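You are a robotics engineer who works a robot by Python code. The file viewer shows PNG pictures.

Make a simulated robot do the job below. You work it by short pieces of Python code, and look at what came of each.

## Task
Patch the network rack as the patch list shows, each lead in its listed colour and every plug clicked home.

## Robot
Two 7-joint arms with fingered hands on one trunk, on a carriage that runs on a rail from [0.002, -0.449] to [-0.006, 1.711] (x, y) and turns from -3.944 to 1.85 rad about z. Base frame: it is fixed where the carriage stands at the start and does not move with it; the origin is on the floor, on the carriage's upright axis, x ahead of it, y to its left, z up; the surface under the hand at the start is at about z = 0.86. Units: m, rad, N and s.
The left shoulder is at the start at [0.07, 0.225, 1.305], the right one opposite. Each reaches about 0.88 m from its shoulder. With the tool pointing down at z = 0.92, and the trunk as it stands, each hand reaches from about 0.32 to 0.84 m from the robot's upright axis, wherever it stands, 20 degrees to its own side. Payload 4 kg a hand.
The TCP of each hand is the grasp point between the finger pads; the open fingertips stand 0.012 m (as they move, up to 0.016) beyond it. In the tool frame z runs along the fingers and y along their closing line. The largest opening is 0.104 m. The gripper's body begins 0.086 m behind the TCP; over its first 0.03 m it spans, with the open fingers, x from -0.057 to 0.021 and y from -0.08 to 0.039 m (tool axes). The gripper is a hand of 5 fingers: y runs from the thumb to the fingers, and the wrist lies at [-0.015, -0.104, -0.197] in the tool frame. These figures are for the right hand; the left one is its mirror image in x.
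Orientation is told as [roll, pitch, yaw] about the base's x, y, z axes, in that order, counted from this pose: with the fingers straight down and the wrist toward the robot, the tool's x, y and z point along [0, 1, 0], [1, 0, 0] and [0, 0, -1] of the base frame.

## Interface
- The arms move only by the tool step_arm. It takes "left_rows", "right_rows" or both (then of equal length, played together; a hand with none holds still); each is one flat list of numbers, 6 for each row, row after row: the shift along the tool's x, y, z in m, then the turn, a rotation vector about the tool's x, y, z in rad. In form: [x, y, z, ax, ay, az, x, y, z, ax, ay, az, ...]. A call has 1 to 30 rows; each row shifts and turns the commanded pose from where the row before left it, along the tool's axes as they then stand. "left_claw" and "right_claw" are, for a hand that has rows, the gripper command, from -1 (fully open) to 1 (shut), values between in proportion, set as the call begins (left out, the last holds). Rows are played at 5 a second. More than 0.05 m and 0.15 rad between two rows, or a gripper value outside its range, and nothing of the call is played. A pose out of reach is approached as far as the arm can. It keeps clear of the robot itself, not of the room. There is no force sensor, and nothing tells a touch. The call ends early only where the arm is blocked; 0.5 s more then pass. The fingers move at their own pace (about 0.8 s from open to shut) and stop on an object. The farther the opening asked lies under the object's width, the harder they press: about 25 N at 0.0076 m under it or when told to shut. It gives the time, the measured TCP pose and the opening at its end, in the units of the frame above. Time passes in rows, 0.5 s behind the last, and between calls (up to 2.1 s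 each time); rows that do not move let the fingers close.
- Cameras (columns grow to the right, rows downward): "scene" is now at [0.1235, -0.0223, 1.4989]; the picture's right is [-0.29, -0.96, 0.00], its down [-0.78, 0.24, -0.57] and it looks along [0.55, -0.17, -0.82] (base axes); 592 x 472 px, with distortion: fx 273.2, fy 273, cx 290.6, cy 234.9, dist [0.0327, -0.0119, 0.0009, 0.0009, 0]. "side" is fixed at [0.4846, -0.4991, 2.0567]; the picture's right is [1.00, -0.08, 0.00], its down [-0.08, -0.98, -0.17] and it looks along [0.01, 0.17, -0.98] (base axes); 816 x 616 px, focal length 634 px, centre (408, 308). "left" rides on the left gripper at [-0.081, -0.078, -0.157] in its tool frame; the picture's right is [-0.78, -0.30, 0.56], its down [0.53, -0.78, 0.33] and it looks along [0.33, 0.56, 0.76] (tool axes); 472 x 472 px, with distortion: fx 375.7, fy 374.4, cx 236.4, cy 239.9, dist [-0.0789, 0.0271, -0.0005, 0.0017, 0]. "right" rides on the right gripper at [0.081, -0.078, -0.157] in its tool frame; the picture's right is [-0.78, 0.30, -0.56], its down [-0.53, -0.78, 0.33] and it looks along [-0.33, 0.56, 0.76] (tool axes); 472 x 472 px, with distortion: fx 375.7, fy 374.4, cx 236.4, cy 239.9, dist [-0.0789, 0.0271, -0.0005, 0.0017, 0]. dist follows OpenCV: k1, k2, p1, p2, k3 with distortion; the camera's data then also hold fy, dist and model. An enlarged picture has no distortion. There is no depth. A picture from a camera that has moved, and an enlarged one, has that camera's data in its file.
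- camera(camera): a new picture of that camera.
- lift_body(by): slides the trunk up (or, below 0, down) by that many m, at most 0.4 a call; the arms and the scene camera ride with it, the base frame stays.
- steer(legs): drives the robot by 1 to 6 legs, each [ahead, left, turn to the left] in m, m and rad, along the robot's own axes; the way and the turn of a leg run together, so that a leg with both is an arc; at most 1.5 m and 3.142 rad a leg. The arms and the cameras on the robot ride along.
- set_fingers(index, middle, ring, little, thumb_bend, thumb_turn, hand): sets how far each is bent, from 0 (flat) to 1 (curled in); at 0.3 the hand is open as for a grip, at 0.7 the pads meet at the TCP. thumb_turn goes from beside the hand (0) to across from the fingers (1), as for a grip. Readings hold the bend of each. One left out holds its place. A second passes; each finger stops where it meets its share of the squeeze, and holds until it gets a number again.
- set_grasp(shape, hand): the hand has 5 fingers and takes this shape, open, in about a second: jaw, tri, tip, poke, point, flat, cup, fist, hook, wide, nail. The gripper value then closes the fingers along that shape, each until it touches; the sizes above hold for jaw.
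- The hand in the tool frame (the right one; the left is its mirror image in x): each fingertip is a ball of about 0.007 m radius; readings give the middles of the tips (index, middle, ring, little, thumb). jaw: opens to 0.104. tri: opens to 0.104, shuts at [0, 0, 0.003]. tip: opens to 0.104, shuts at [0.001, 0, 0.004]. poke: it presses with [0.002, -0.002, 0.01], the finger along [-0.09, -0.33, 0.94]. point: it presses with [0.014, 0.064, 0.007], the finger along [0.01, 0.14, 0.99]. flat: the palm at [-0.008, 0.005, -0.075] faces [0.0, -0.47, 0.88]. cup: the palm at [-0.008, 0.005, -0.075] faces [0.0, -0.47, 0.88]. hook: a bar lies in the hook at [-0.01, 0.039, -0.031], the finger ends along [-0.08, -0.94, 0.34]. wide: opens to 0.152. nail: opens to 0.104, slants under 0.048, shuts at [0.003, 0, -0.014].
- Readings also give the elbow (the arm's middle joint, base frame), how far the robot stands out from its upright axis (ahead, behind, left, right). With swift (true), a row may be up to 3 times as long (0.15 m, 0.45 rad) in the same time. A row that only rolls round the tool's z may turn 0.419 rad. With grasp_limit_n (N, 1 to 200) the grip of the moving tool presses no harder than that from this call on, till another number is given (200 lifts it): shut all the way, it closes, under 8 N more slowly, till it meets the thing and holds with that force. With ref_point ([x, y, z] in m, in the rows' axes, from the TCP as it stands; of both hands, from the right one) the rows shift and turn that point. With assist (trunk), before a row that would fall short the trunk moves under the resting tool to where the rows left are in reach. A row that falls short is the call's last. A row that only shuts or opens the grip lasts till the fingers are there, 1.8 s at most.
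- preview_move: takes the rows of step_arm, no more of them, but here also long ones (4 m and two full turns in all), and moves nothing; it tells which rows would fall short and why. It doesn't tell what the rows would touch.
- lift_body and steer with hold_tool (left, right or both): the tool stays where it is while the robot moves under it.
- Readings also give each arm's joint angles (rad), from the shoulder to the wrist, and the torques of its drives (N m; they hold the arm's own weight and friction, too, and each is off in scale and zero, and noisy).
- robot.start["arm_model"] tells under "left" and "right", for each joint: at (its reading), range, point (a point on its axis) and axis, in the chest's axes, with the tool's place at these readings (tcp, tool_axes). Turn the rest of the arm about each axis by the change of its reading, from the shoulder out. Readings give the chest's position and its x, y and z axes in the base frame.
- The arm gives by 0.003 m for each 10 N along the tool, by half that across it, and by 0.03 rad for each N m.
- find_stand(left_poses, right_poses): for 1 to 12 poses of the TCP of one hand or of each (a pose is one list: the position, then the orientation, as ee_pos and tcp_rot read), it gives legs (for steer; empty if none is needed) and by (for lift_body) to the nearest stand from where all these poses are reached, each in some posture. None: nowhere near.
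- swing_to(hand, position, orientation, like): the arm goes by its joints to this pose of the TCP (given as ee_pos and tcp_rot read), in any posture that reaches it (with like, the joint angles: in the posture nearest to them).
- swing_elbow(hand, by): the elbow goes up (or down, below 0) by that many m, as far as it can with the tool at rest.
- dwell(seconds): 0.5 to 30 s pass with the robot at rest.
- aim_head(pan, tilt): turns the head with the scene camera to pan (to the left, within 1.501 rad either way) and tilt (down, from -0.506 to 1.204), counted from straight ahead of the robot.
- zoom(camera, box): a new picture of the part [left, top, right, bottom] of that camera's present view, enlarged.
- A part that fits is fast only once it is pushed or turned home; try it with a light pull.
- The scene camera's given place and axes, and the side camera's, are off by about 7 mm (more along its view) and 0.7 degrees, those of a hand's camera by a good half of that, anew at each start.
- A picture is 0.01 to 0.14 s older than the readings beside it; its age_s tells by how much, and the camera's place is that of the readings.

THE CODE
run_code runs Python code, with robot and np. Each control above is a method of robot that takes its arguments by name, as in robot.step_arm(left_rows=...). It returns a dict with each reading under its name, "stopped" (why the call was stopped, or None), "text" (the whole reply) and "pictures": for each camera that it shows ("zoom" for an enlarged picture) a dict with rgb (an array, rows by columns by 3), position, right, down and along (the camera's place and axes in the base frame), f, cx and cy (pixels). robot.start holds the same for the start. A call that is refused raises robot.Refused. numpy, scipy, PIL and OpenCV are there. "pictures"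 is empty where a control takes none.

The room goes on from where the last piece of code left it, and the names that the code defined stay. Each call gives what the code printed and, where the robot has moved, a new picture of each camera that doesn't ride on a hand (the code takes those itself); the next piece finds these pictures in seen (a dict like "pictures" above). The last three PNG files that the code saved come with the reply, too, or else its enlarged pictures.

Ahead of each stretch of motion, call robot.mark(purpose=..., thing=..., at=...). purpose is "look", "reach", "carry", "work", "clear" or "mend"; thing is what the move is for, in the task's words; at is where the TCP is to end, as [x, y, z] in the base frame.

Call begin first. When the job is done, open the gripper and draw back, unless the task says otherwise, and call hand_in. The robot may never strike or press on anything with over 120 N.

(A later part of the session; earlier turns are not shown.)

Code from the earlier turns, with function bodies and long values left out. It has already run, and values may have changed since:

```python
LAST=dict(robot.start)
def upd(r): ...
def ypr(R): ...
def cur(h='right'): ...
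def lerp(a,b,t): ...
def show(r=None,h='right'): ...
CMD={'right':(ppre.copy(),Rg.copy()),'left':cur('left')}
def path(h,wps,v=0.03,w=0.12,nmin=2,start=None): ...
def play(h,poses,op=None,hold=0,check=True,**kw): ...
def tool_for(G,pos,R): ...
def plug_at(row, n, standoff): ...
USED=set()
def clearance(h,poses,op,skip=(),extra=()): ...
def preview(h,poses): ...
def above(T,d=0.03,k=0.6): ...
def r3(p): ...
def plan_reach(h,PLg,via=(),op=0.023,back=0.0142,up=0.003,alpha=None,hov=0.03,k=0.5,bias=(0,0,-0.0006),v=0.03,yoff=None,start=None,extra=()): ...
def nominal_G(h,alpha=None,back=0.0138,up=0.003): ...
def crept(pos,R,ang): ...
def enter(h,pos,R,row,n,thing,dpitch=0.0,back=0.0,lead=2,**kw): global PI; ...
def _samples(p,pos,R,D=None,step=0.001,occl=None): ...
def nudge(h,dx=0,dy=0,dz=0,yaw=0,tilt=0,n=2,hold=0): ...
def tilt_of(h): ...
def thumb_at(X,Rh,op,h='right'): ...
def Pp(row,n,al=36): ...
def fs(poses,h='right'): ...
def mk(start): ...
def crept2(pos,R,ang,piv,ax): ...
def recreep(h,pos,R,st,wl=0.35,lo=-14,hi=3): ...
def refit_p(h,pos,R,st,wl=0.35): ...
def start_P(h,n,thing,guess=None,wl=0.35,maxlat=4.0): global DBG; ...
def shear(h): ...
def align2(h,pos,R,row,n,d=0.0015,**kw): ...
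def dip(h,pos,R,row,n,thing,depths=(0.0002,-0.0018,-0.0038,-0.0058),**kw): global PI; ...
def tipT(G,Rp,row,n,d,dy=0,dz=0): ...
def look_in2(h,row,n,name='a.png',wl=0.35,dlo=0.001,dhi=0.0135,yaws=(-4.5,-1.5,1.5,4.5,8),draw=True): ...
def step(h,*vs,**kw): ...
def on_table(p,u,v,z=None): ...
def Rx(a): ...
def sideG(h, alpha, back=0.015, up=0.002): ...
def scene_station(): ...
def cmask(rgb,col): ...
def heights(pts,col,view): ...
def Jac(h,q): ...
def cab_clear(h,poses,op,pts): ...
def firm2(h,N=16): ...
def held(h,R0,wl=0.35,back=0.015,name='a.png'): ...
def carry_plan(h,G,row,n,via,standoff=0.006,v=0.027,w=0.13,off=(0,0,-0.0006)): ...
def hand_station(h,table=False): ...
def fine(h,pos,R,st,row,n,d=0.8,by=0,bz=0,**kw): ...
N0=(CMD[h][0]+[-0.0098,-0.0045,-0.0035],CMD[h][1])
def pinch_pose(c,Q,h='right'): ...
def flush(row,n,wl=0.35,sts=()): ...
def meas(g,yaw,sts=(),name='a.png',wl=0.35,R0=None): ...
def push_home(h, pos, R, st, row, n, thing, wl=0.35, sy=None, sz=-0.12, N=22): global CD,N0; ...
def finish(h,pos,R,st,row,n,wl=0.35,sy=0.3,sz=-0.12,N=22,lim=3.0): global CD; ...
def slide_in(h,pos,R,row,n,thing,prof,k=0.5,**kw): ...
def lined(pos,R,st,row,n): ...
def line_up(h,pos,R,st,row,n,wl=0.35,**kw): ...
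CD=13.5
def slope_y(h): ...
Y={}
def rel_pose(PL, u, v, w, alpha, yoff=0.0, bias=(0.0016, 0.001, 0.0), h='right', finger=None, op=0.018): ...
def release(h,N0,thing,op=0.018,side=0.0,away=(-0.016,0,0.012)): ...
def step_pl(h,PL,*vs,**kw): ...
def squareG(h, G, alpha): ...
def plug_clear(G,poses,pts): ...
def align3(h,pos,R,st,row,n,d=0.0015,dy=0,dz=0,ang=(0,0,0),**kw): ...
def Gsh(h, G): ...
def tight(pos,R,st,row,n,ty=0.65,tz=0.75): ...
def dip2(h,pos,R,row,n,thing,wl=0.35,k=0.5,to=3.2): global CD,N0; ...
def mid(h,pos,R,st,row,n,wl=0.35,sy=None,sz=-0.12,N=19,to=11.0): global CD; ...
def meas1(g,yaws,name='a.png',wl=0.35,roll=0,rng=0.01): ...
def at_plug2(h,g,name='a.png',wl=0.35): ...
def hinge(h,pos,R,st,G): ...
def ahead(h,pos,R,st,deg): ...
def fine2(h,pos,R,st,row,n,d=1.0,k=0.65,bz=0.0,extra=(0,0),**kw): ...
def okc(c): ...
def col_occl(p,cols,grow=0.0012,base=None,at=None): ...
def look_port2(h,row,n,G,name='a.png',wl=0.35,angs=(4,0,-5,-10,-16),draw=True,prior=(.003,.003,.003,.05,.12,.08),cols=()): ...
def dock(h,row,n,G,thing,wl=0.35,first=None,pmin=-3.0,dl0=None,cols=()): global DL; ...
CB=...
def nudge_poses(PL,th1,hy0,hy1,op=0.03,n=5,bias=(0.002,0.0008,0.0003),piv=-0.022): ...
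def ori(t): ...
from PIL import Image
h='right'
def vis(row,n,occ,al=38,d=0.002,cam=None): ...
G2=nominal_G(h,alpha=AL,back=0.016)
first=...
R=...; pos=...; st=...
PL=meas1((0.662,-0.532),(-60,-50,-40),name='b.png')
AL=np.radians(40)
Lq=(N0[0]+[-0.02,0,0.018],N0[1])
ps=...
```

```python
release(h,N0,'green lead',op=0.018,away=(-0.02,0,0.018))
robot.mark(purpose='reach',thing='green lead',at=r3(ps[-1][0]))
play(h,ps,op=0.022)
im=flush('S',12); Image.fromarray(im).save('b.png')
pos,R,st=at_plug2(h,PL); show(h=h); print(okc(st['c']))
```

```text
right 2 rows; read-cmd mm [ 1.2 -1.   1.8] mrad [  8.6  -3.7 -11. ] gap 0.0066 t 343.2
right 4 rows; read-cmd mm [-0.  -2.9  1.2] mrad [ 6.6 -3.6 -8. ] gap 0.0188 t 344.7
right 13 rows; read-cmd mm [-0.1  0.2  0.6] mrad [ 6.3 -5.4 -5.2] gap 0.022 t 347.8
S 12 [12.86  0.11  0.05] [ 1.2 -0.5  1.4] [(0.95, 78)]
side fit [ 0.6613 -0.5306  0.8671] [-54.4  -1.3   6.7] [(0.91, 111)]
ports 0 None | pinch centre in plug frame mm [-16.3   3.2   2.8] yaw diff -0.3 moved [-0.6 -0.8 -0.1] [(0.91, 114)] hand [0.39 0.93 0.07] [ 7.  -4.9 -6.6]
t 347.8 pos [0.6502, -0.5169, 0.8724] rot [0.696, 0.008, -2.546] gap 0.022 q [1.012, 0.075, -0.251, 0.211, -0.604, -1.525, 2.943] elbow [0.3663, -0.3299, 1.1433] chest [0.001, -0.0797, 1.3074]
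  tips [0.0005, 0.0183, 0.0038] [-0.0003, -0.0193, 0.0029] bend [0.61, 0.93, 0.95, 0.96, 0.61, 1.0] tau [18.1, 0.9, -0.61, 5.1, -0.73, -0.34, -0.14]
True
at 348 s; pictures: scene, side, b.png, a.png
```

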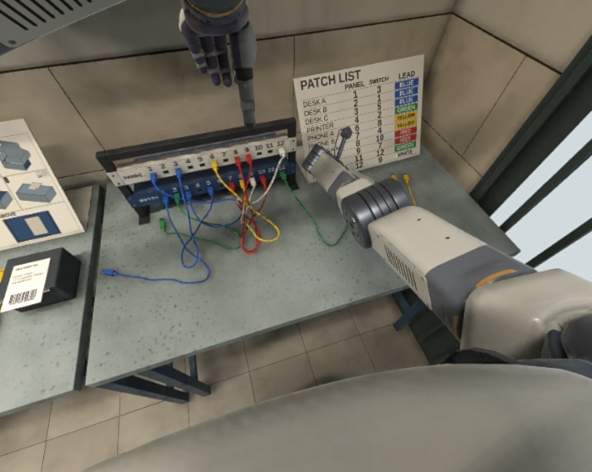

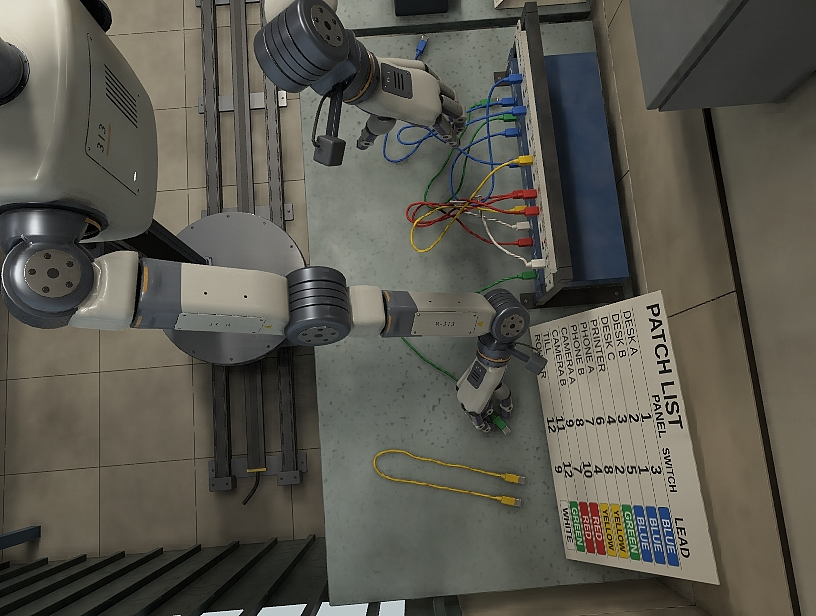

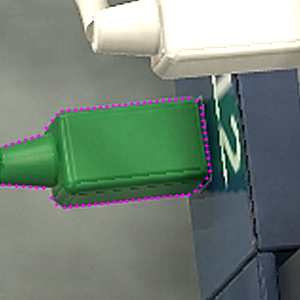

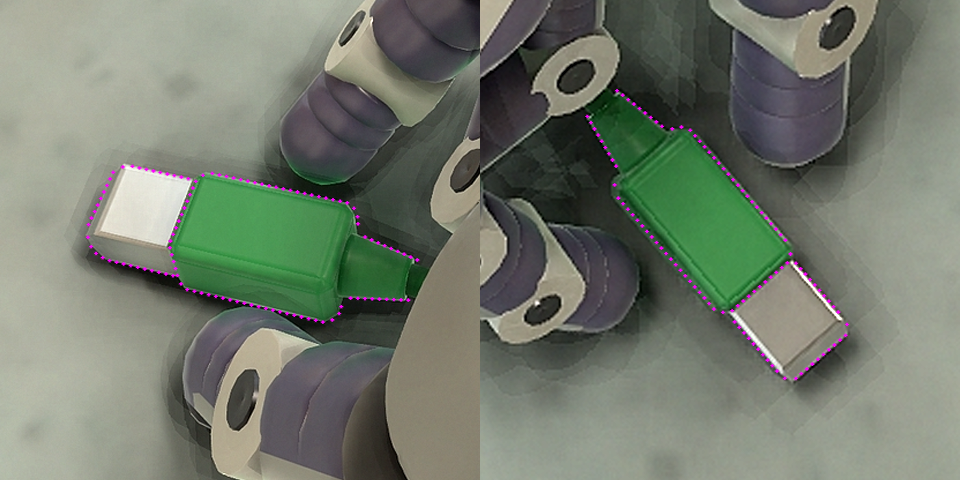

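```python
sep=firm2(h,17)
G2=nominal_G(h,alpha=AL,back=0.016)
via=[((0.646,-0.503,0.898),0.12),((0.628,-0.385,0.975),0.65),((0.655,-0.245,1.024),1.0)]
ps=carry_plan(h,G2,'P',11,via,off=(0.0,0.0012,-0.0014),v=0.031)
preview(h,ps+[(ps[-1][0]+[0.03,0,0],ps[-1][1])]); print(clearance(h,ps,0.012)); print(cab_clear(h,ps[-5:],0.012,CB['P12']),plug_clear(G2,ps[-5:],CB['P12']),cab_clear(h,ps[-5:],0.012,CB['P9']))
if 0.022<sep<0.026:
    robot.mark(purpose='carry',thing='green lead',at=r3(ps[-1][0]))
    play(h,ps); FREE=dict(LAST); show(h=h)
    first=look_port2(h,'P',11,Gsh(h,G2),angs=(3,-2,-7,-12))
```

```text
right 1 rows; read-cmd mm [-0.2  0.1  1.1] mrad [ 7.7 -5.7 -6.2] gap 0.0055 t 348.6
t 349.1 pos [0.6504, -0.517, 0.872] rot [0.694, 0.009, -2.547] gap 0.0081 q [1.011, 0.075, -0.25, 0.213, -0.602, -1.527, 2.941] elbow [0.3677, -0.331, 1.1429] chest [0.0013, -0.0801, 1.3073]
  tips [0.002, 0.0098, 0.0042] [0.0008, -0.0136, 0.0023] bend [0.68, 0.95, 0.97, 0.99, 0.66, 1.0] tau [17.01, 1.64, -0.75, 4.69, -0.69, -0.43, -0.16]
sep 23.4 shear 2.9
17 rows: every row is in reach
{'P12b': (3.1, 15, 1), 'P12': (8.3, 15, 0), 'sign': (10.7, 0, 23)}
[(46, 6, -10), (38, 0, -11), (25, 0, -10), (10, 0, -7), (5, 1, -15)] [24, 17, 10, 13, 14] [(77, 7, -28), (62, 6, -14), (49, 7, -28), (38, 7, -23), (30, 7, -17)]
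right 16 rows; read-cmd mm [ 0.1 -2.5  2.3] mrad [ 10.   -1.9 -10.8] gap 0.0064 t 353.0
t 353.0 pos [0.7014, -0.2323, 1.0203] rot [0.7, 0.01, -1.579] gap 0.0064 q [0.738, -0.003, -0.599, 1.314, -0.499, -1.719, 2.19] elbow [0.3063, -0.3012, 1.0687] chest [-0.0003, -0.0813, 1.3068]
  tips [0.001, 0.0113, 0.0052] [0.0013, -0.0145, 0.0032] bend [0.66, 1.0, 1.0, 1.0, 0.67, 1.0] tau [16.21, -1.94, 1.71, 6.42, -1.05, 0.49, -0.08]
P11: ports 3 rms 0.35 | tip mm, ypr deg [-4.06 -0.36  1.54] [-1.  -3.1  3.3] [(0.83, 84), (0.96, 90)] hand [ 0.6  -1.24  1.23] pinch [-17.2   1.9   2.9] shear -0.7
at 353 s; pictures: scene, side, a.png
```

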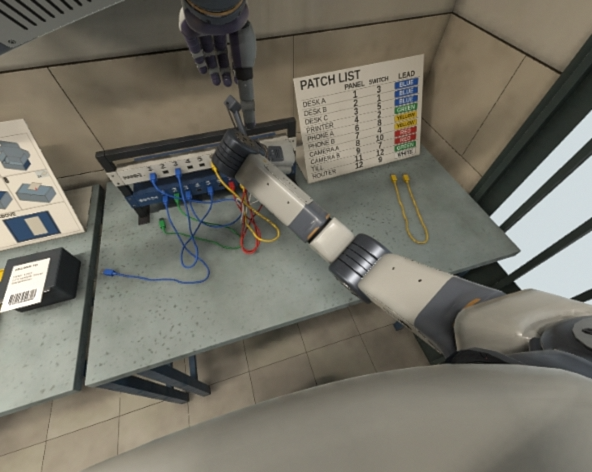

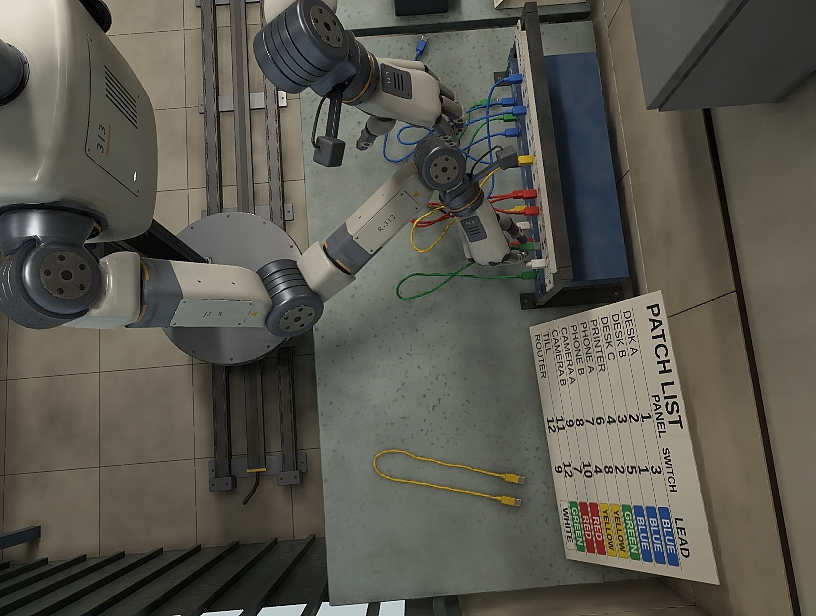

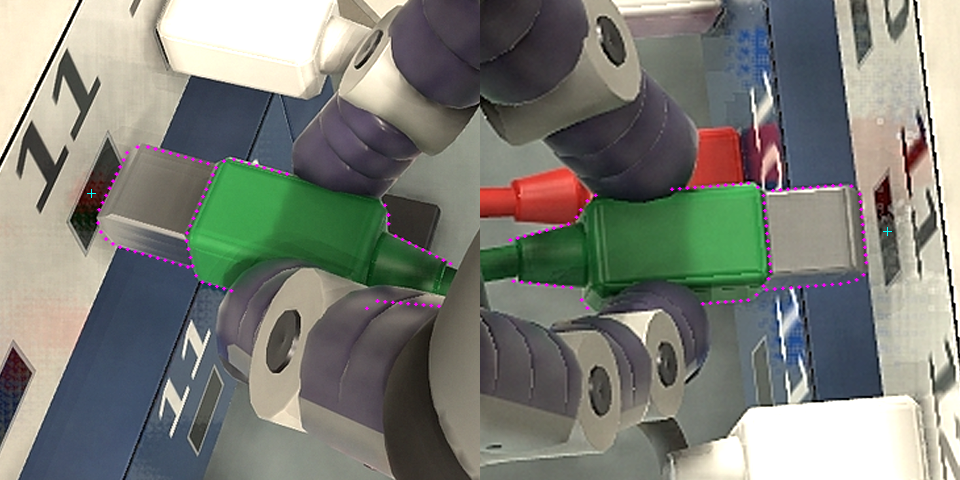

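```python
pos,R,st,ok=dock(h,'P',11,G2,'green lead',first=first)
if ok:
    pos,R,st=mid(h,pos,R,st,'P',11,sz=-0.08)
    if CD>10: pos,R,st=finish(h,pos,R,st,'P',11,sy=slope_y(h)*0.9,sz=-0.1)
show(h=h)
```

```text
hinge -3.0 expect 0.0
right 3 rows; read-cmd mm [-0.3 -2.2  0.6] mrad [ 9.1 -7.  -8.7] gap 0.0063 t 354.3
P11: ports 3 rms 0.69 | tip mm, ypr deg [-1.3   0.37 -0.58] [-0.1 -3.5  1.7] [(0.92, 84), (0.91, 89)] hand [ 0.44 -0.98 -0.65] pinch [-17.3   2.    2.8] shear -0.7
hinge -3.3 creep 0.0 pred [-1.3   0.37 -0.58] [-0.1 -3.5  1.7]
right 3 rows; read-cmd mm [-1.9 -2.9  1. ] mrad [ 9.1 -7.  -8.7] gap 0.0063 t 355.1
P11 in: tip,ypr [ 2.85  0.28 -0.32] [ 1.2 -0.8  0.4] [(0.8, 66), (1.0, 70)] pin [-0.3 -0.7] ports 3 hand [ 0.06 -1.45  0.7 ] force [3.3 0.5 0.9] index u,w [-15.4   1.7] thumb u,w [-16.    2.4] shear -0.7
right 4 rows; read-cmd mm [-2.4 -4.7  1.8] mrad [10.1 -5.  -8.8] gap 0.0083 t 356.6
P11 in: tip,ypr [ 6.75  0.12 -0.58] [-0.7 -0.8  1.2] [(0.85, 53), (0.92, 53)] pin [ 0.4 -0.9] ports 2 hand [-2.07 -2.37  0.1 ] force [7.1 3.1 0.1] index u,w [-13.6   2.5] thumb u,w [-14.9   2. ] shear 1.0
right 6 rows; read-cmd mm [-5.  -4.9  0.9] mrad [  7.   -2.1 -14.9] gap 0.0073 t 358.1
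P11 in: tip,ypr [12.99  0.08 -0.64] [ 0.1  1.3 -0.1] [(0.83, 46), (0.88, 40)] pin [ 0. -0.] ports 2 hand [-5.86 -3.67  1.28] force [17.3  3.9  2. ] index u,w [-12.9   4.1] thumb u,w [-15.8   2.3] shear 8.0
t 358.1 pos [0.7232, -0.2306, 1.0199] rot [0.697, -0.033, -1.572] gap 0.0073 q [0.822, -0.007, -0.658, 1.175, -0.461, -1.684, 2.225] elbow [0.3297, -0.2965, 1.0842] chest [-0.0029, -0.0828, 1.3059]
  tips [0.0013, 0.0108, 0.0035] [-0.0018, -0.0112, 0.0022] bend [0.66, 1.0, 1.0, 1.0, 0.66, 1.0] tau [22.86, -3.97, 2.06, 7.63, -1.5, 3.58, 0.22]
at 358 s; pictures: scene, side, a.png, b.png, c.png
```

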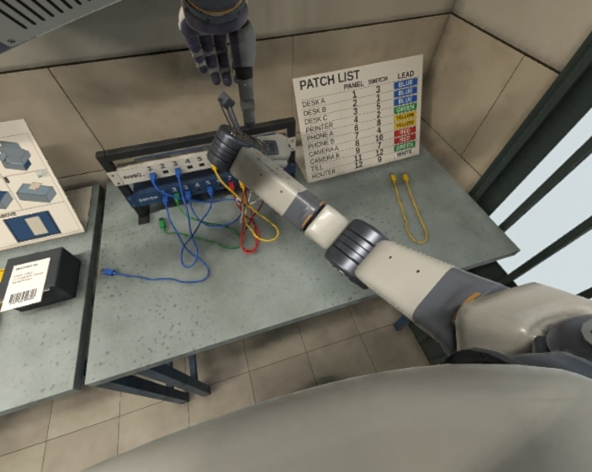

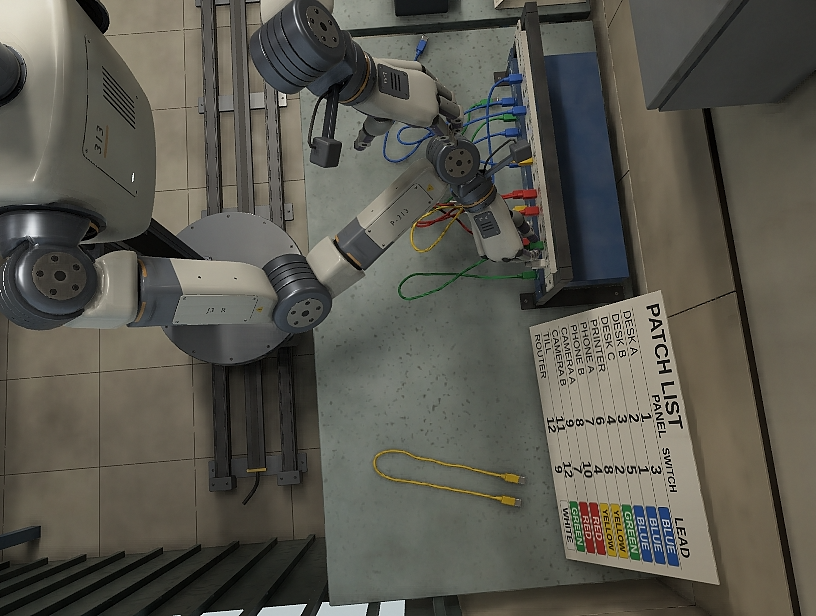

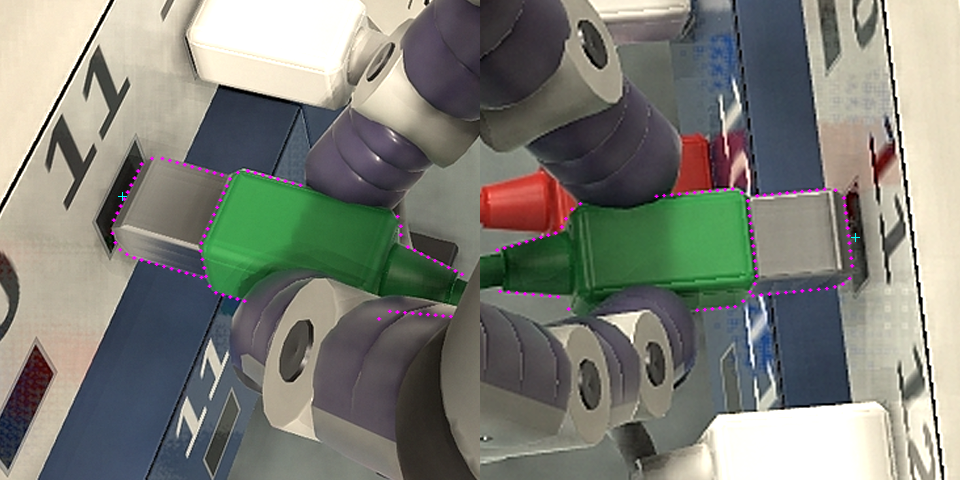

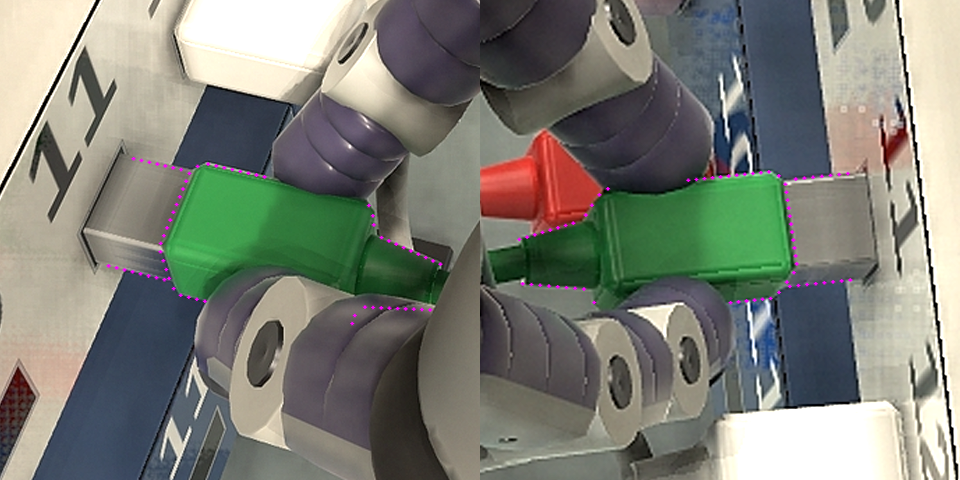

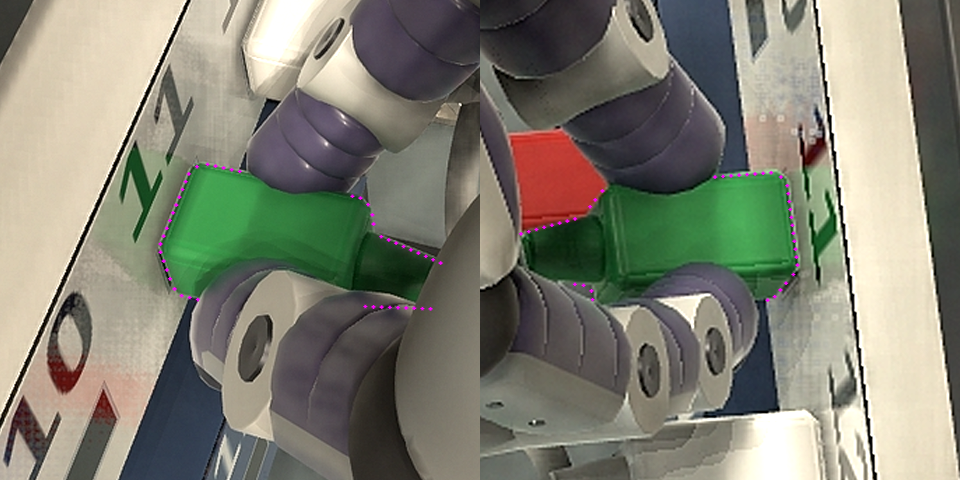

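```python
USED.add(('P',11))
PL=meas1(Y['YL'][0][:2],(-16,),name='a.png'); PLr=meas1(Y['YR'][0][:2],(-16,),name=None)
for al in (34,36,38,40,42):
    Gq=nominal_G(h,alpha=np.radians(al),back=0.016)
    print(al,clearance(h,[tool_for(Gq,*plug_at('P',7,d)) for d in (0.006,0,-0.006,-0.0145)],0.0095))
AL=np.radians(38)
Lq=(N0[0]+[-0.018,0.001,0.024],N0[1])
ps=plan_reach(h,PL,via=[((0.672,-0.28,1.052),0.1),((0.65,-0.46,0.99),0.6)],alpha=AL,back=0.016,yoff=np.radians(-1),hov=0.025,k=0.2,op=0.022,bias=(0.0012,0.0003,0),v=0.035,start=Lq,extra=[PLr])
preview(h,[Lq]+ps)
```

```text
plug [ 0.6772 -0.6242  0.8671] [-15.8  -0.9   0.2] [(0.88, 109)]
plug [ 0.6663 -0.6624  0.8671] [-16.2  -0.6  -0.7] [(0.94, 109)]
34 {'P8': (-0.8, 3, 1), 'P8b': (2.2, 2, 1), 'P6': (2.4, 3, 6), 'panel': (5.2, 3, 6), 'P6b': (5.4, 1, 6)}
36 {'P8': (-1.0, 3, 1), 'P8b': (2.0, 2, 1), 'P6': (2.4, 3, 6), 'panel': (5.2, 3, 6), 'P6b': (5.4, 1, 6)}
38 {'P8': (-1.3, 3, 1), 'P8b': (1.8, 2, 1), 'P6': (2.4, 3, 6), 'P6b': (5.2, 3, 7), 'panel': (5.2, 3, 6)}
40 {'P8': (-1.5, 3, 1), 'P8b': (1.6, 2, 1), 'P6': (2.3, 3, 7), 'P6b': (4.8, 3, 7), 'panel': (5.2, 3, 6)}
42 {'P8': (-1.7, 3, 1), 'P8b': (1.4, 2, 1), 'P6': (2.0, 3, 7), 'P6b': (4.4, 3, 7), 'panel': (5.2, 3, 6)}
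clearance {'plug0': (-0.2, 16, 1), 'table': (1.0, 16, 6)}
19 rows: every row is in reach
at 358 s; pictures: scene, side, a.png
```

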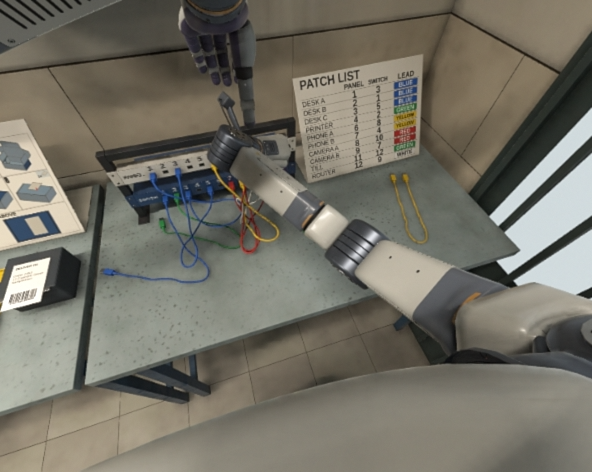

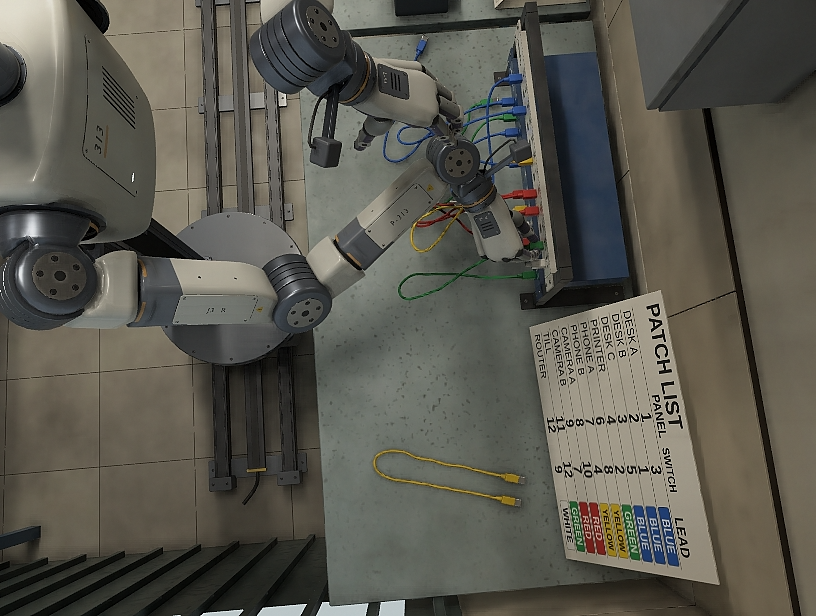

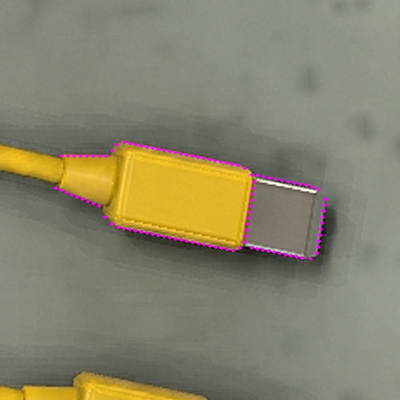

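```python
release(h,N0,'green lead',op=0.017,side=0.001,away=(-0.018,0,0.024))
robot.mark(purpose='reach',thing='yellow lead',at=r3(ps[-1][0]))
play(h,ps,op=0.022)
im=flush('P',11); Image.fromarray(im).save('b.png')
pos,R,st=at_plug2(h,PL); show(h=h); print(okc(st['c']))
```

```text
right 2 rows; read-cmd mm [ 0.6 -1.5 -0.2] mrad [ 8.1 -7.  -6.7] gap 0.0078 t 359.4
right 4 rows; read-cmd mm [ 0.6 -1.9  1.7] mrad [ 8.1 -7.  -6.7] gap 0.0143 t 360.7
right 18 rows; read-cmd mm [-0.2 -0.9  0.3] mrad [ 6.9 -8.2 -9.7] gap 0.0197 t 364.9
P 11 [12.73  0.06  0.04] [-0.5 -0.1  0.6] [(0.89, 79)]
side fit [ 0.6772 -0.6241  0.8672] [-15.8  -0.7   1.3] [(0.86, 109)]
ports 0 None | pinch centre in plug frame mm [-15.7   1.1   2.2] yaw diff -0.5 moved [ 0.3 -1.7 -0.1] [(0.93, 113)] hand [-0.26 -0.85 -0.59] [ 5.2 -7.6 -9.8]
t 364.9 pos [0.6604, -0.6222, 0.8721] rot [0.669, 0.009, -1.873] gap 0.0197 q [0.567, 0.482, -0.307, 0.993, -0.295, -1.19, 2.279] elbow [0.247, -0.4602, 1.0593] chest [0.0001, -0.0801, 1.3062]
  tips [0.0011, 0.0166, 0.0046] [0.001, -0.0188, 0.0025] bend [0.61, 0.93, 0.95, 0.96, 0.62, 1.0] tau [13.8, 5.27, 1.85, 5.17, -0.71, 0.2, -0.17]
True
at 365 s; pictures: scene, side, b.png, a.png
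```

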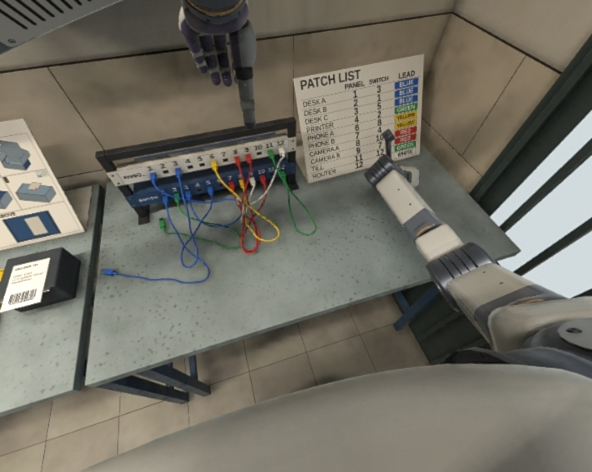

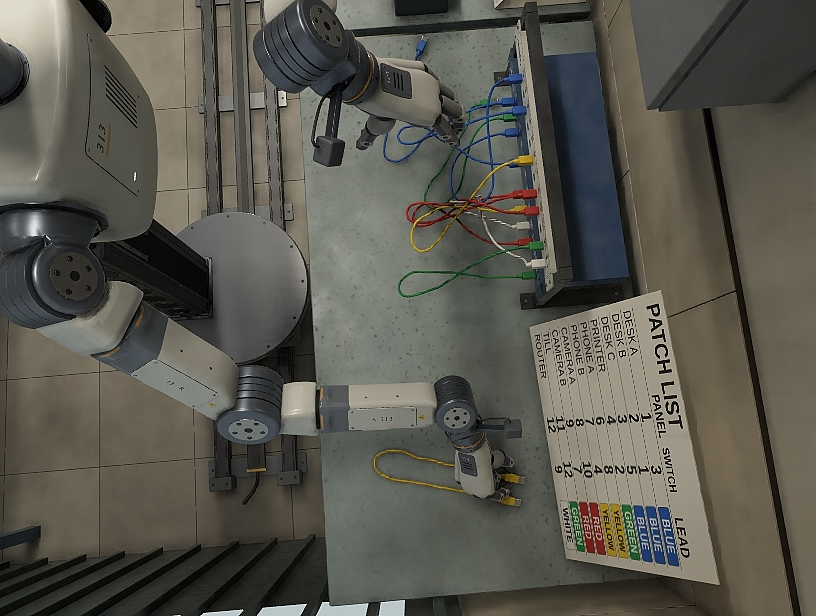

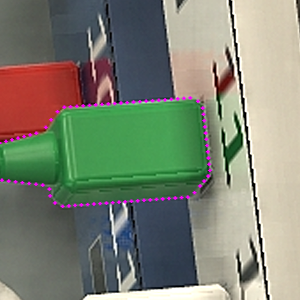

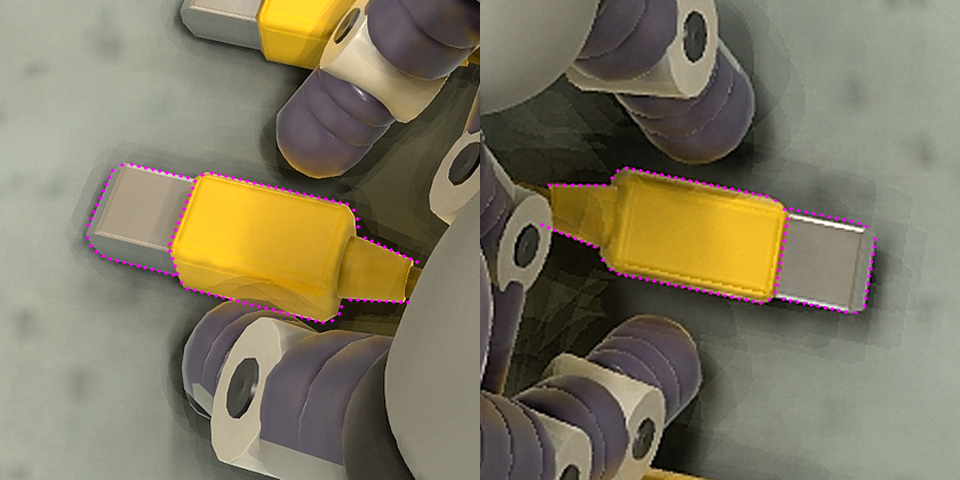

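```python
sep=firm2(h,17)
G2=nominal_G(h,alpha=AL,back=0.016)
Tg=tool_for(G2,*plug_at('P',7,0.006)); a=CMD[h]
wps=[pinch_pose(p,lerp(a,Tg,t)[1]) for p,t in [((0.648,-0.607,0.897),0.05),((0.56,-0.47,0.965),0.55),((0.535,-0.29,1.035),1.0)]]
ps=path(h,wps,v=0.035,w=0.13); preview(h,ps)
if 0.022<sep<0.026:
    robot.mark(purpose='carry',thing='yellow lead',at=r3(Tg[0]))
    play(h,ps); show(h=h)
    a0=CMD[h]; p0=cur(h)[0]; b0=LAST['robot x, y, heading']
    r=upd(robot.steer(legs=[[0,0.14,0]])); print(b0,r['robot x, y, heading']); show(h=h); print(cur(h)[0]-p0)
```

```text
right 1 rows; read-cmd mm [-0.5 -1.5  1.4] mrad [ 5.7 -8.8 -9.7] gap 0.0021 t 365.6
t 366.1 pos [0.6591, -0.6223, 0.8716] rot [0.669, 0.007, -1.873] gap 0.0069 q [0.565, 0.482, -0.307, 0.993, -0.295, -1.19, 2.279] elbow [0.247, -0.4602, 1.0593] chest [0.0003, -0.0801, 1.3061]
  tips [0.0008, 0.0099, 0.0033] [0.0013, -0.0122, 0.0035] bend [0.67, 0.96, 0.98, 0.99, 0.67, 1.0] tau [13.54, 5.87, 1.74, 4.8, -0.75, 0.07, -0.18]
sep 22.1 shear -1.3
15 rows: every row is in reach
right 15 rows; read-cmd mm [ 1.1  0.  -0.8] mrad [  1.   -2.8 -11.8] gap 0.0065 t 369.6
t 369.6 pos [0.5343, -0.2924, 1.0359] rot [0.666, 0.001, -1.58] gap 0.0065 q [0.353, 0.166, -0.536, 2.058, -0.62, -2.005, 1.953] elbow [0.1982, -0.3551, 0.9957] chest [0.0002, -0.0805, 1.3062]
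  tips [0.0008, 0.0112, 0.0046] [0.0017, -0.0137, 0.0025] bend [0.65, 1.0, 1.0, 1.0, 0.67, 1.0] tau [10.71, -0.74, 1.28, 5.38, -0.83, 0.6, -0.07]
[0.0013, -0.0835, -0.008] [-0.0002, 0.0624, -0.011]
t 371.8 pos [0.5315, -0.1541, 1.0354] rot [0.666, 0.002, -1.58] gap 0.0075 q [0.353, 0.168, -0.536, 2.059, -0.618, -2.005, 1.953] elbow [0.1992, -0.2141, 0.9974] chest [0.0005, 0.0587, 1.3061]
  tips [0.0008, 0.0112, 0.0046] [0.0011, -0.0142, 0.0028] bend [0.65, 1.0, 1.0, 1.0, 0.66, 1.0] tau [10.52, -0.7, 1.71, 5.34, -0.91, 0.6, -0.11]
[-0.0028  0.1383 -0.0005]
at 372 s; pictures: scene, side
```

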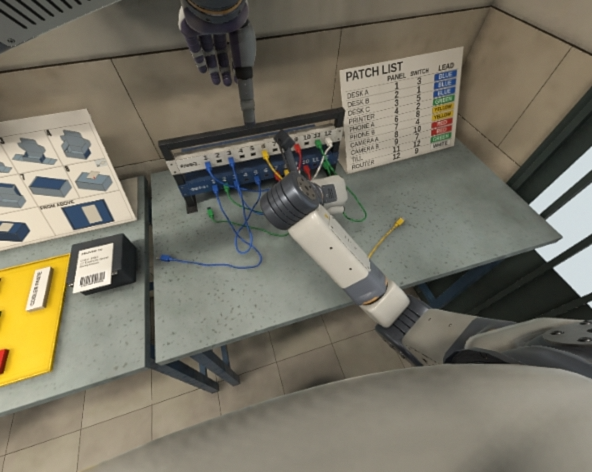

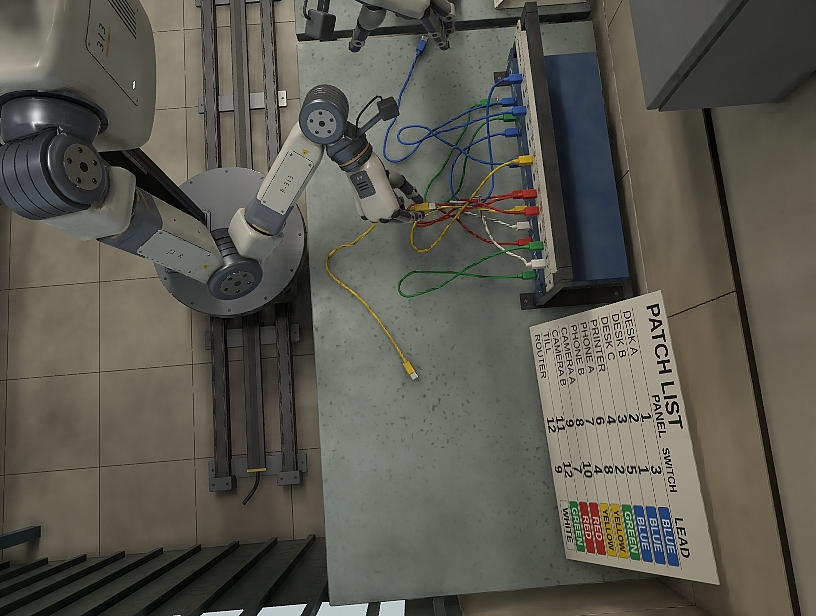

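```python
CMD[h]=(a0[0]+[-0.001,0.139,0],a0[1])
ps=carry_plan(h,G2,'P',7,[((0.61,-0.118,1.04),1.0),((0.672,-0.105,1.027),1.0)],standoff=0.0075,off=(0.0,0.0015,-0.001),v=0.031)
preview(h,ps+[(ps[-1][0]+[0.03,0,0],ps[-1][1])]); print(clearance(h,ps,0.010))
robot.mark(purpose='carry',thing='yellow lead',at=r3(ps[-1][0]))
play(h,ps); FREE=dict(LAST); show(h=h)
first=look_port2(h,'P',7,Gsh(h,G2),angs=(3,-2,-7,-12))
```

```text
9 rows: every row is in reach
{'P6b': (3.8, 7, 6), 'P8b': (4.8, 7, 1), 'P6': (6.5, 7, 6), 'P8': (10.3, 7, 0)}
right 8 rows; read-cmd mm [ 0.9 -1.4 -1.1] mrad [  2.   -2.8 -11.8] gap 0.0062 t 373.9
t 373.9 pos [0.7005, -0.1072, 1.0174] rot [0.666, 0.002, -1.58] gap 0.0062 q [0.712, -0.033, -0.497, 1.316, -0.565, -1.695, 2.094] elbow [0.2999, -0.148, 1.0604] chest [-0.0012, 0.0598, 1.3073]
  tips [0.0008, 0.0108, 0.0045] [0.0011, -0.0142, 0.0028] bend [0.66, 1.0, 1.0, 1.0, 0.67, 1.0] tau [16.3, -2.27, 0.93, 6.66, -1.1, 0.43, -0.11]
P7: ports 3 rms 0.55 | tip mm, ypr deg [-5.09  1.21  0.71] [ 2.1 -4.8  2.8] [(0.9, 83), (0.87, 84)] hand [ 1.56 -1.3  -0.72] pinch [-16.6   2.2   3. ] shear -0.7
at 374 s; pictures: scene, side, a.png
```

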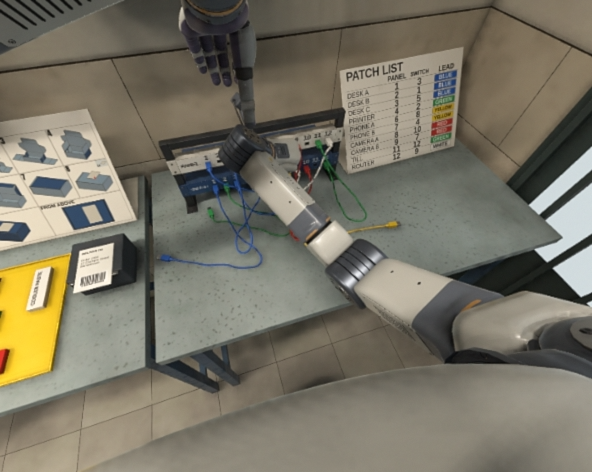

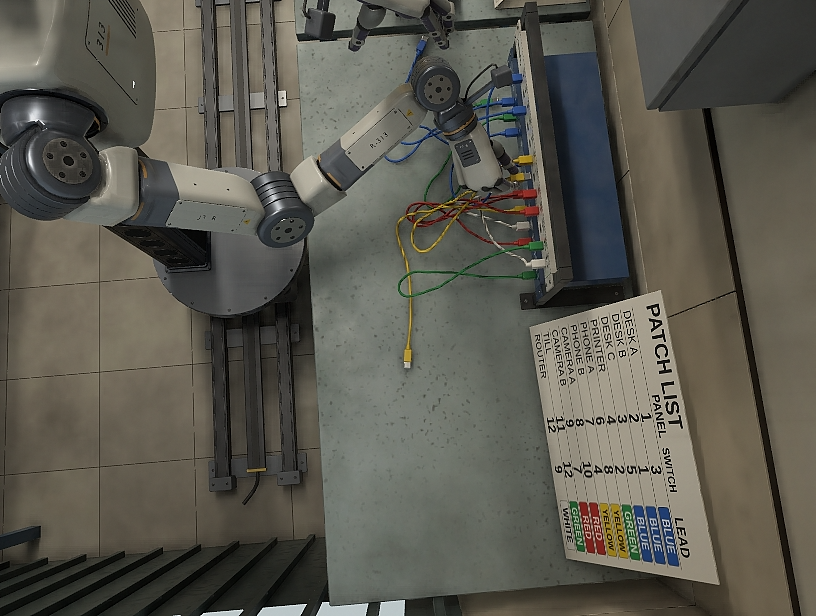

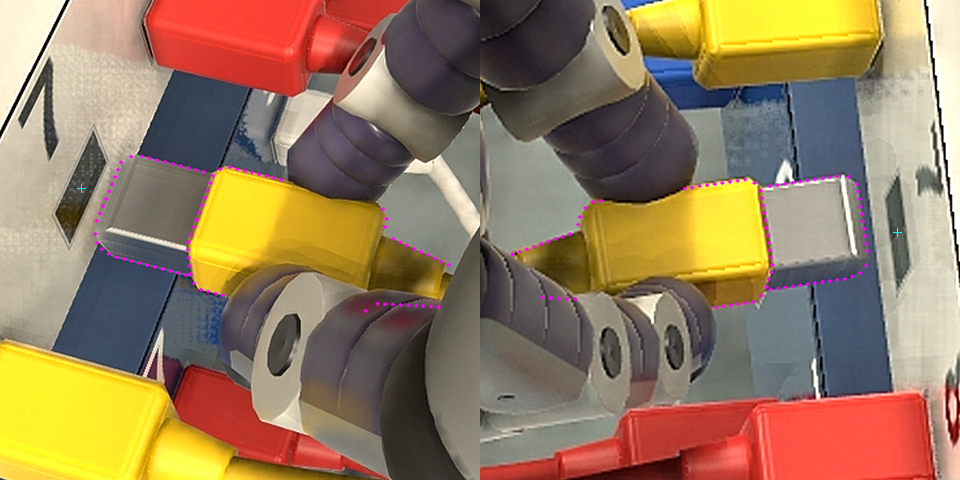

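```python
pos,R,st,ok=dock(h,'P',7,G2,'yellow lead',first=first)
if ok:
    pos,R,st=mid(h,pos,R,st,'P',7,sz=-0.08)
    if CD>10: pos,R,st=finish(h,pos,R,st,'P',7,sy=slope_y(h)*0.9,sz=-0.1)
show(h=h)
```

```text
hinge -4.5 expect -0.0
right 3 rows; read-cmd mm [ 1.9 -2.5 -0.6] mrad [ 3.9 -4.9 -8.8] gap 0.0059 t 375.1
P7: ports 4 rms 0.53 | tip mm, ypr deg [-1.93 -0.69  0.41] [-1.2 -3.5  1.4] [(0.89, 83), (0.76, 76)] hand [ 0.89 -1.53 -0.56] pinch [-16.5   2.    3.1] shear -0.7
hinge -4.8 creep 0.0 pred [-1.93 -0.69  0.41] [-1.2 -3.5  1.4]
right 2 rows; read-cmd mm [ 0.3 -1.5  1.3] mrad [ 1.8 -6.8 -8.8] gap 0.0059 t 375.8
P7: ports 4 rms 1.35 | tip mm, ypr deg [-2.14  0.29  0.02] [-1.2 -3.5  1.3] [(0.92, 83), (0.86, 77)] hand [ 0.12 -0.94 -0.48] pinch [-16.5   2.1   3.5] shear -0.7
hinge -4.8 creep 0.0 pred [-2.14  0.29  0.02] [-1.2 -3.5  1.3]
right 4 rows; read-cmd mm [-0.4 -2.7  0.5] mrad [ 1.8 -6.8 -8.8] gap 0.0059 t 377.0
P7 in: tip,ypr [2.29 0.09 0.44] [-0.9 -3.9  0.8] [(0.98, 66), (0.87, 60)] pin [ 0.5 -1.4] ports 3 hand [-0.55 -1.37 -0.75] force [ 4.7 -0.1  0.3] index u,w [-15.2   2.2] thumb u,w [-15.3   2.6] shear -0.7
right 5 rows; read-cmd mm [-2.1 -3.8  0.7] mrad [  1.8  -4.8 -12.8] gap 0.0068 t 378.3
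P7 in: tip,ypr [7.12 0.12 0.04] [-1.1 -0.1 -0.2] [(0.96, 53), (0.82, 44)] pin [0.6 0. ] ports 3 hand [-2.42 -1.59 -0.27] force [8.3 0.3 1.3] index u,w [-14.2   2.1] thumb u,w [-15.1   2.2] shear 1.7
right 5 rows; read-cmd mm [-7.  -4.   0.6] mrad [ -1.   -0.7 -19. ] gap 0.0062 t 379.8
P7 in: tip,ypr [13.05  0.23 -0.33] [0.1 0.2 0.5] [(0.78, 46), (0.81, 31)] pin [ 0.2 -0.2] ports 3 hand [-6.47 -3.12  0.57] force [18.9  3.7 -0.5] index u,w [-12.8   2.7] thumb u,w [-13.9   2.2] shear 3.9
t 379.8 pos [0.722, -0.1061, 1.0199] rot [0.634, -0.037, -1.617] gap 0.0062 q [0.85, -0.023, -0.609, 1.119, -0.463, -1.714, 2.185] elbow [0.3328, -0.1514, 1.0933] chest [-0.003, 0.0602, 1.3068]
  tips [0.0008, 0.0108, 0.0045] [-0.0007, -0.0114, 0.0027] bend [0.65, 1.0, 1.0, 1.0, 0.67, 1.0] tau [21.99, -4.33, 1.41, 6.92, -1.2, 3.62, 0.2]
at 380 s; pictures: scene, side, a.png, b.png, c.png
```

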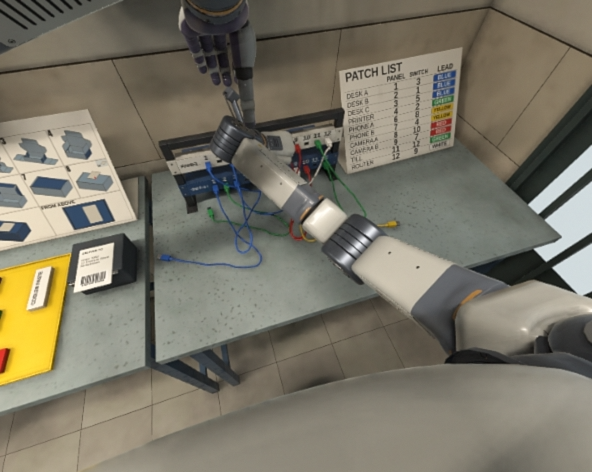

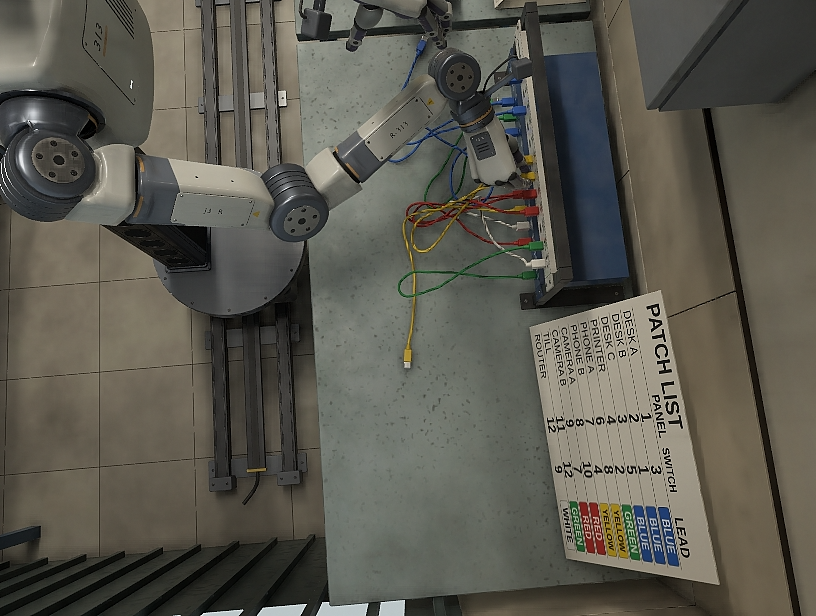

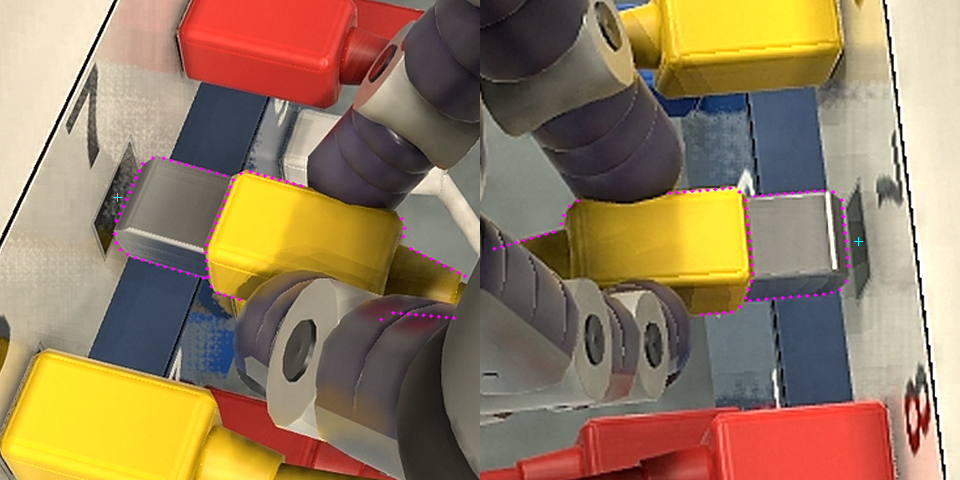

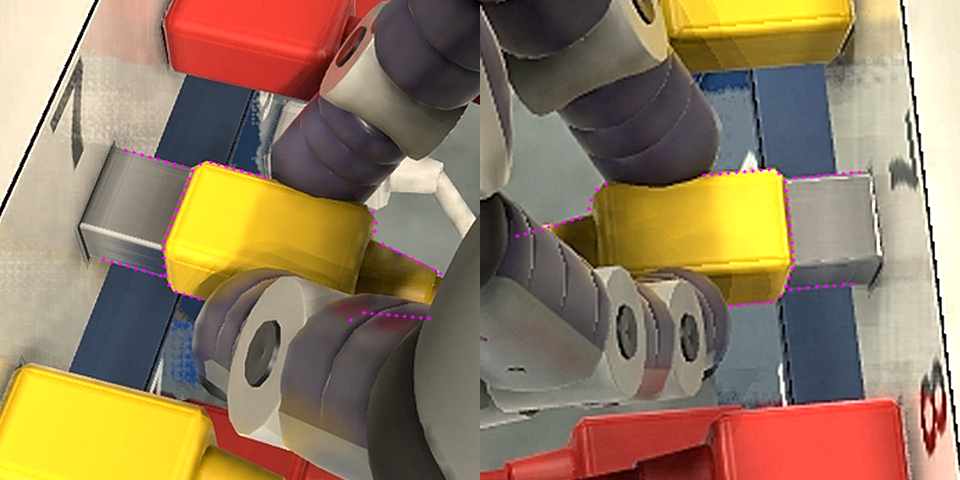

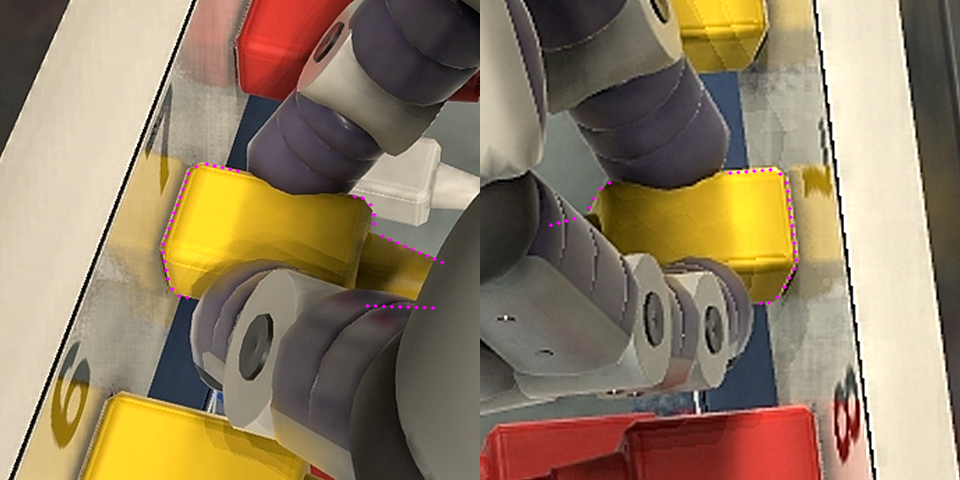

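```python
USED.add(('P',7))
PL=meas1((0.492,-0.395),(-105,-98,-90),name='a.png',rng=0.014)
r=robot.zoom(camera='side',box=[370,170,550,380]); Image.fromarray(r['pictures']['zoom']['rgb']).save('b.png')
for al in (38,30):
  for yw in (-60,-70,-80,-90,-100):
    T=rel_pose(PL,-0.016,0,0.003,np.radians(al),yoff=yw-np.degrees(ypr(PL[1])[0]))
    ps=path(h,[(CMD[h][0]+[-0.04,0,0.03],CMD[h][1]),pinch_pose((0.56,-0.25,1.03),lerp(CMD[h],T,0.4)[1]),above(T,0.03,0.2),T],v=0.045,w=0.14)
    print(al,yw,end=' '); preview(h,ps)
```

```text
plug [ 0.4945 -0.3954  0.8671] [-96.8   0.2  -0.6] [(0.96, 105)]
38 -60 17 rows: every row is in reach
38 -70 18 rows: every row is in reach
38 -80 20 rows: every row is in reach
38 -90 21 rows: right hand would fall short: row 12, 13, 14, 15 (row 12: the arm would meet the robot's body; short by 0.005 m and 0.035 rad; another posture of the arm reaches the last pose; with assist the robot looks for a place from which the rows are in reach)
38 -100 23 rows: right hand would fall short: row 12, 13, 14, 15, 16, 17 (row 12: the arm would meet the robot's body; short by 0.016 m and 0.105 rad; another posture of the arm reaches the last pose; with assist the robot looks for a place from which the rows are in reach)
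30 -60 17 rows: every row is in reach
30 -70 18 rows: every row is in reach
30 -80 20 rows: every row is in reach
30 -90 21 rows: right hand would fall short: row 11, 12, 13, 14, 15 (row 11: the arm would meet the robot's body; short by 0.004 m and 0.017 rad; another posture of the arm reaches the last pose; with assist the robot looks for a place from which the rows are in reach)
30 -100 23 rows: right hand would fall short: row 11, 12, 13, 14, 15, 16, 17 (row 11: the arm would meet the robot's body; short by 0.012 m and 0.07 rad; another posture of the arm reaches the last pose; with assist the robot looks for a place from which the rows are in reach)
at 380 s; pictures: scene, side, a.png, b.png
```

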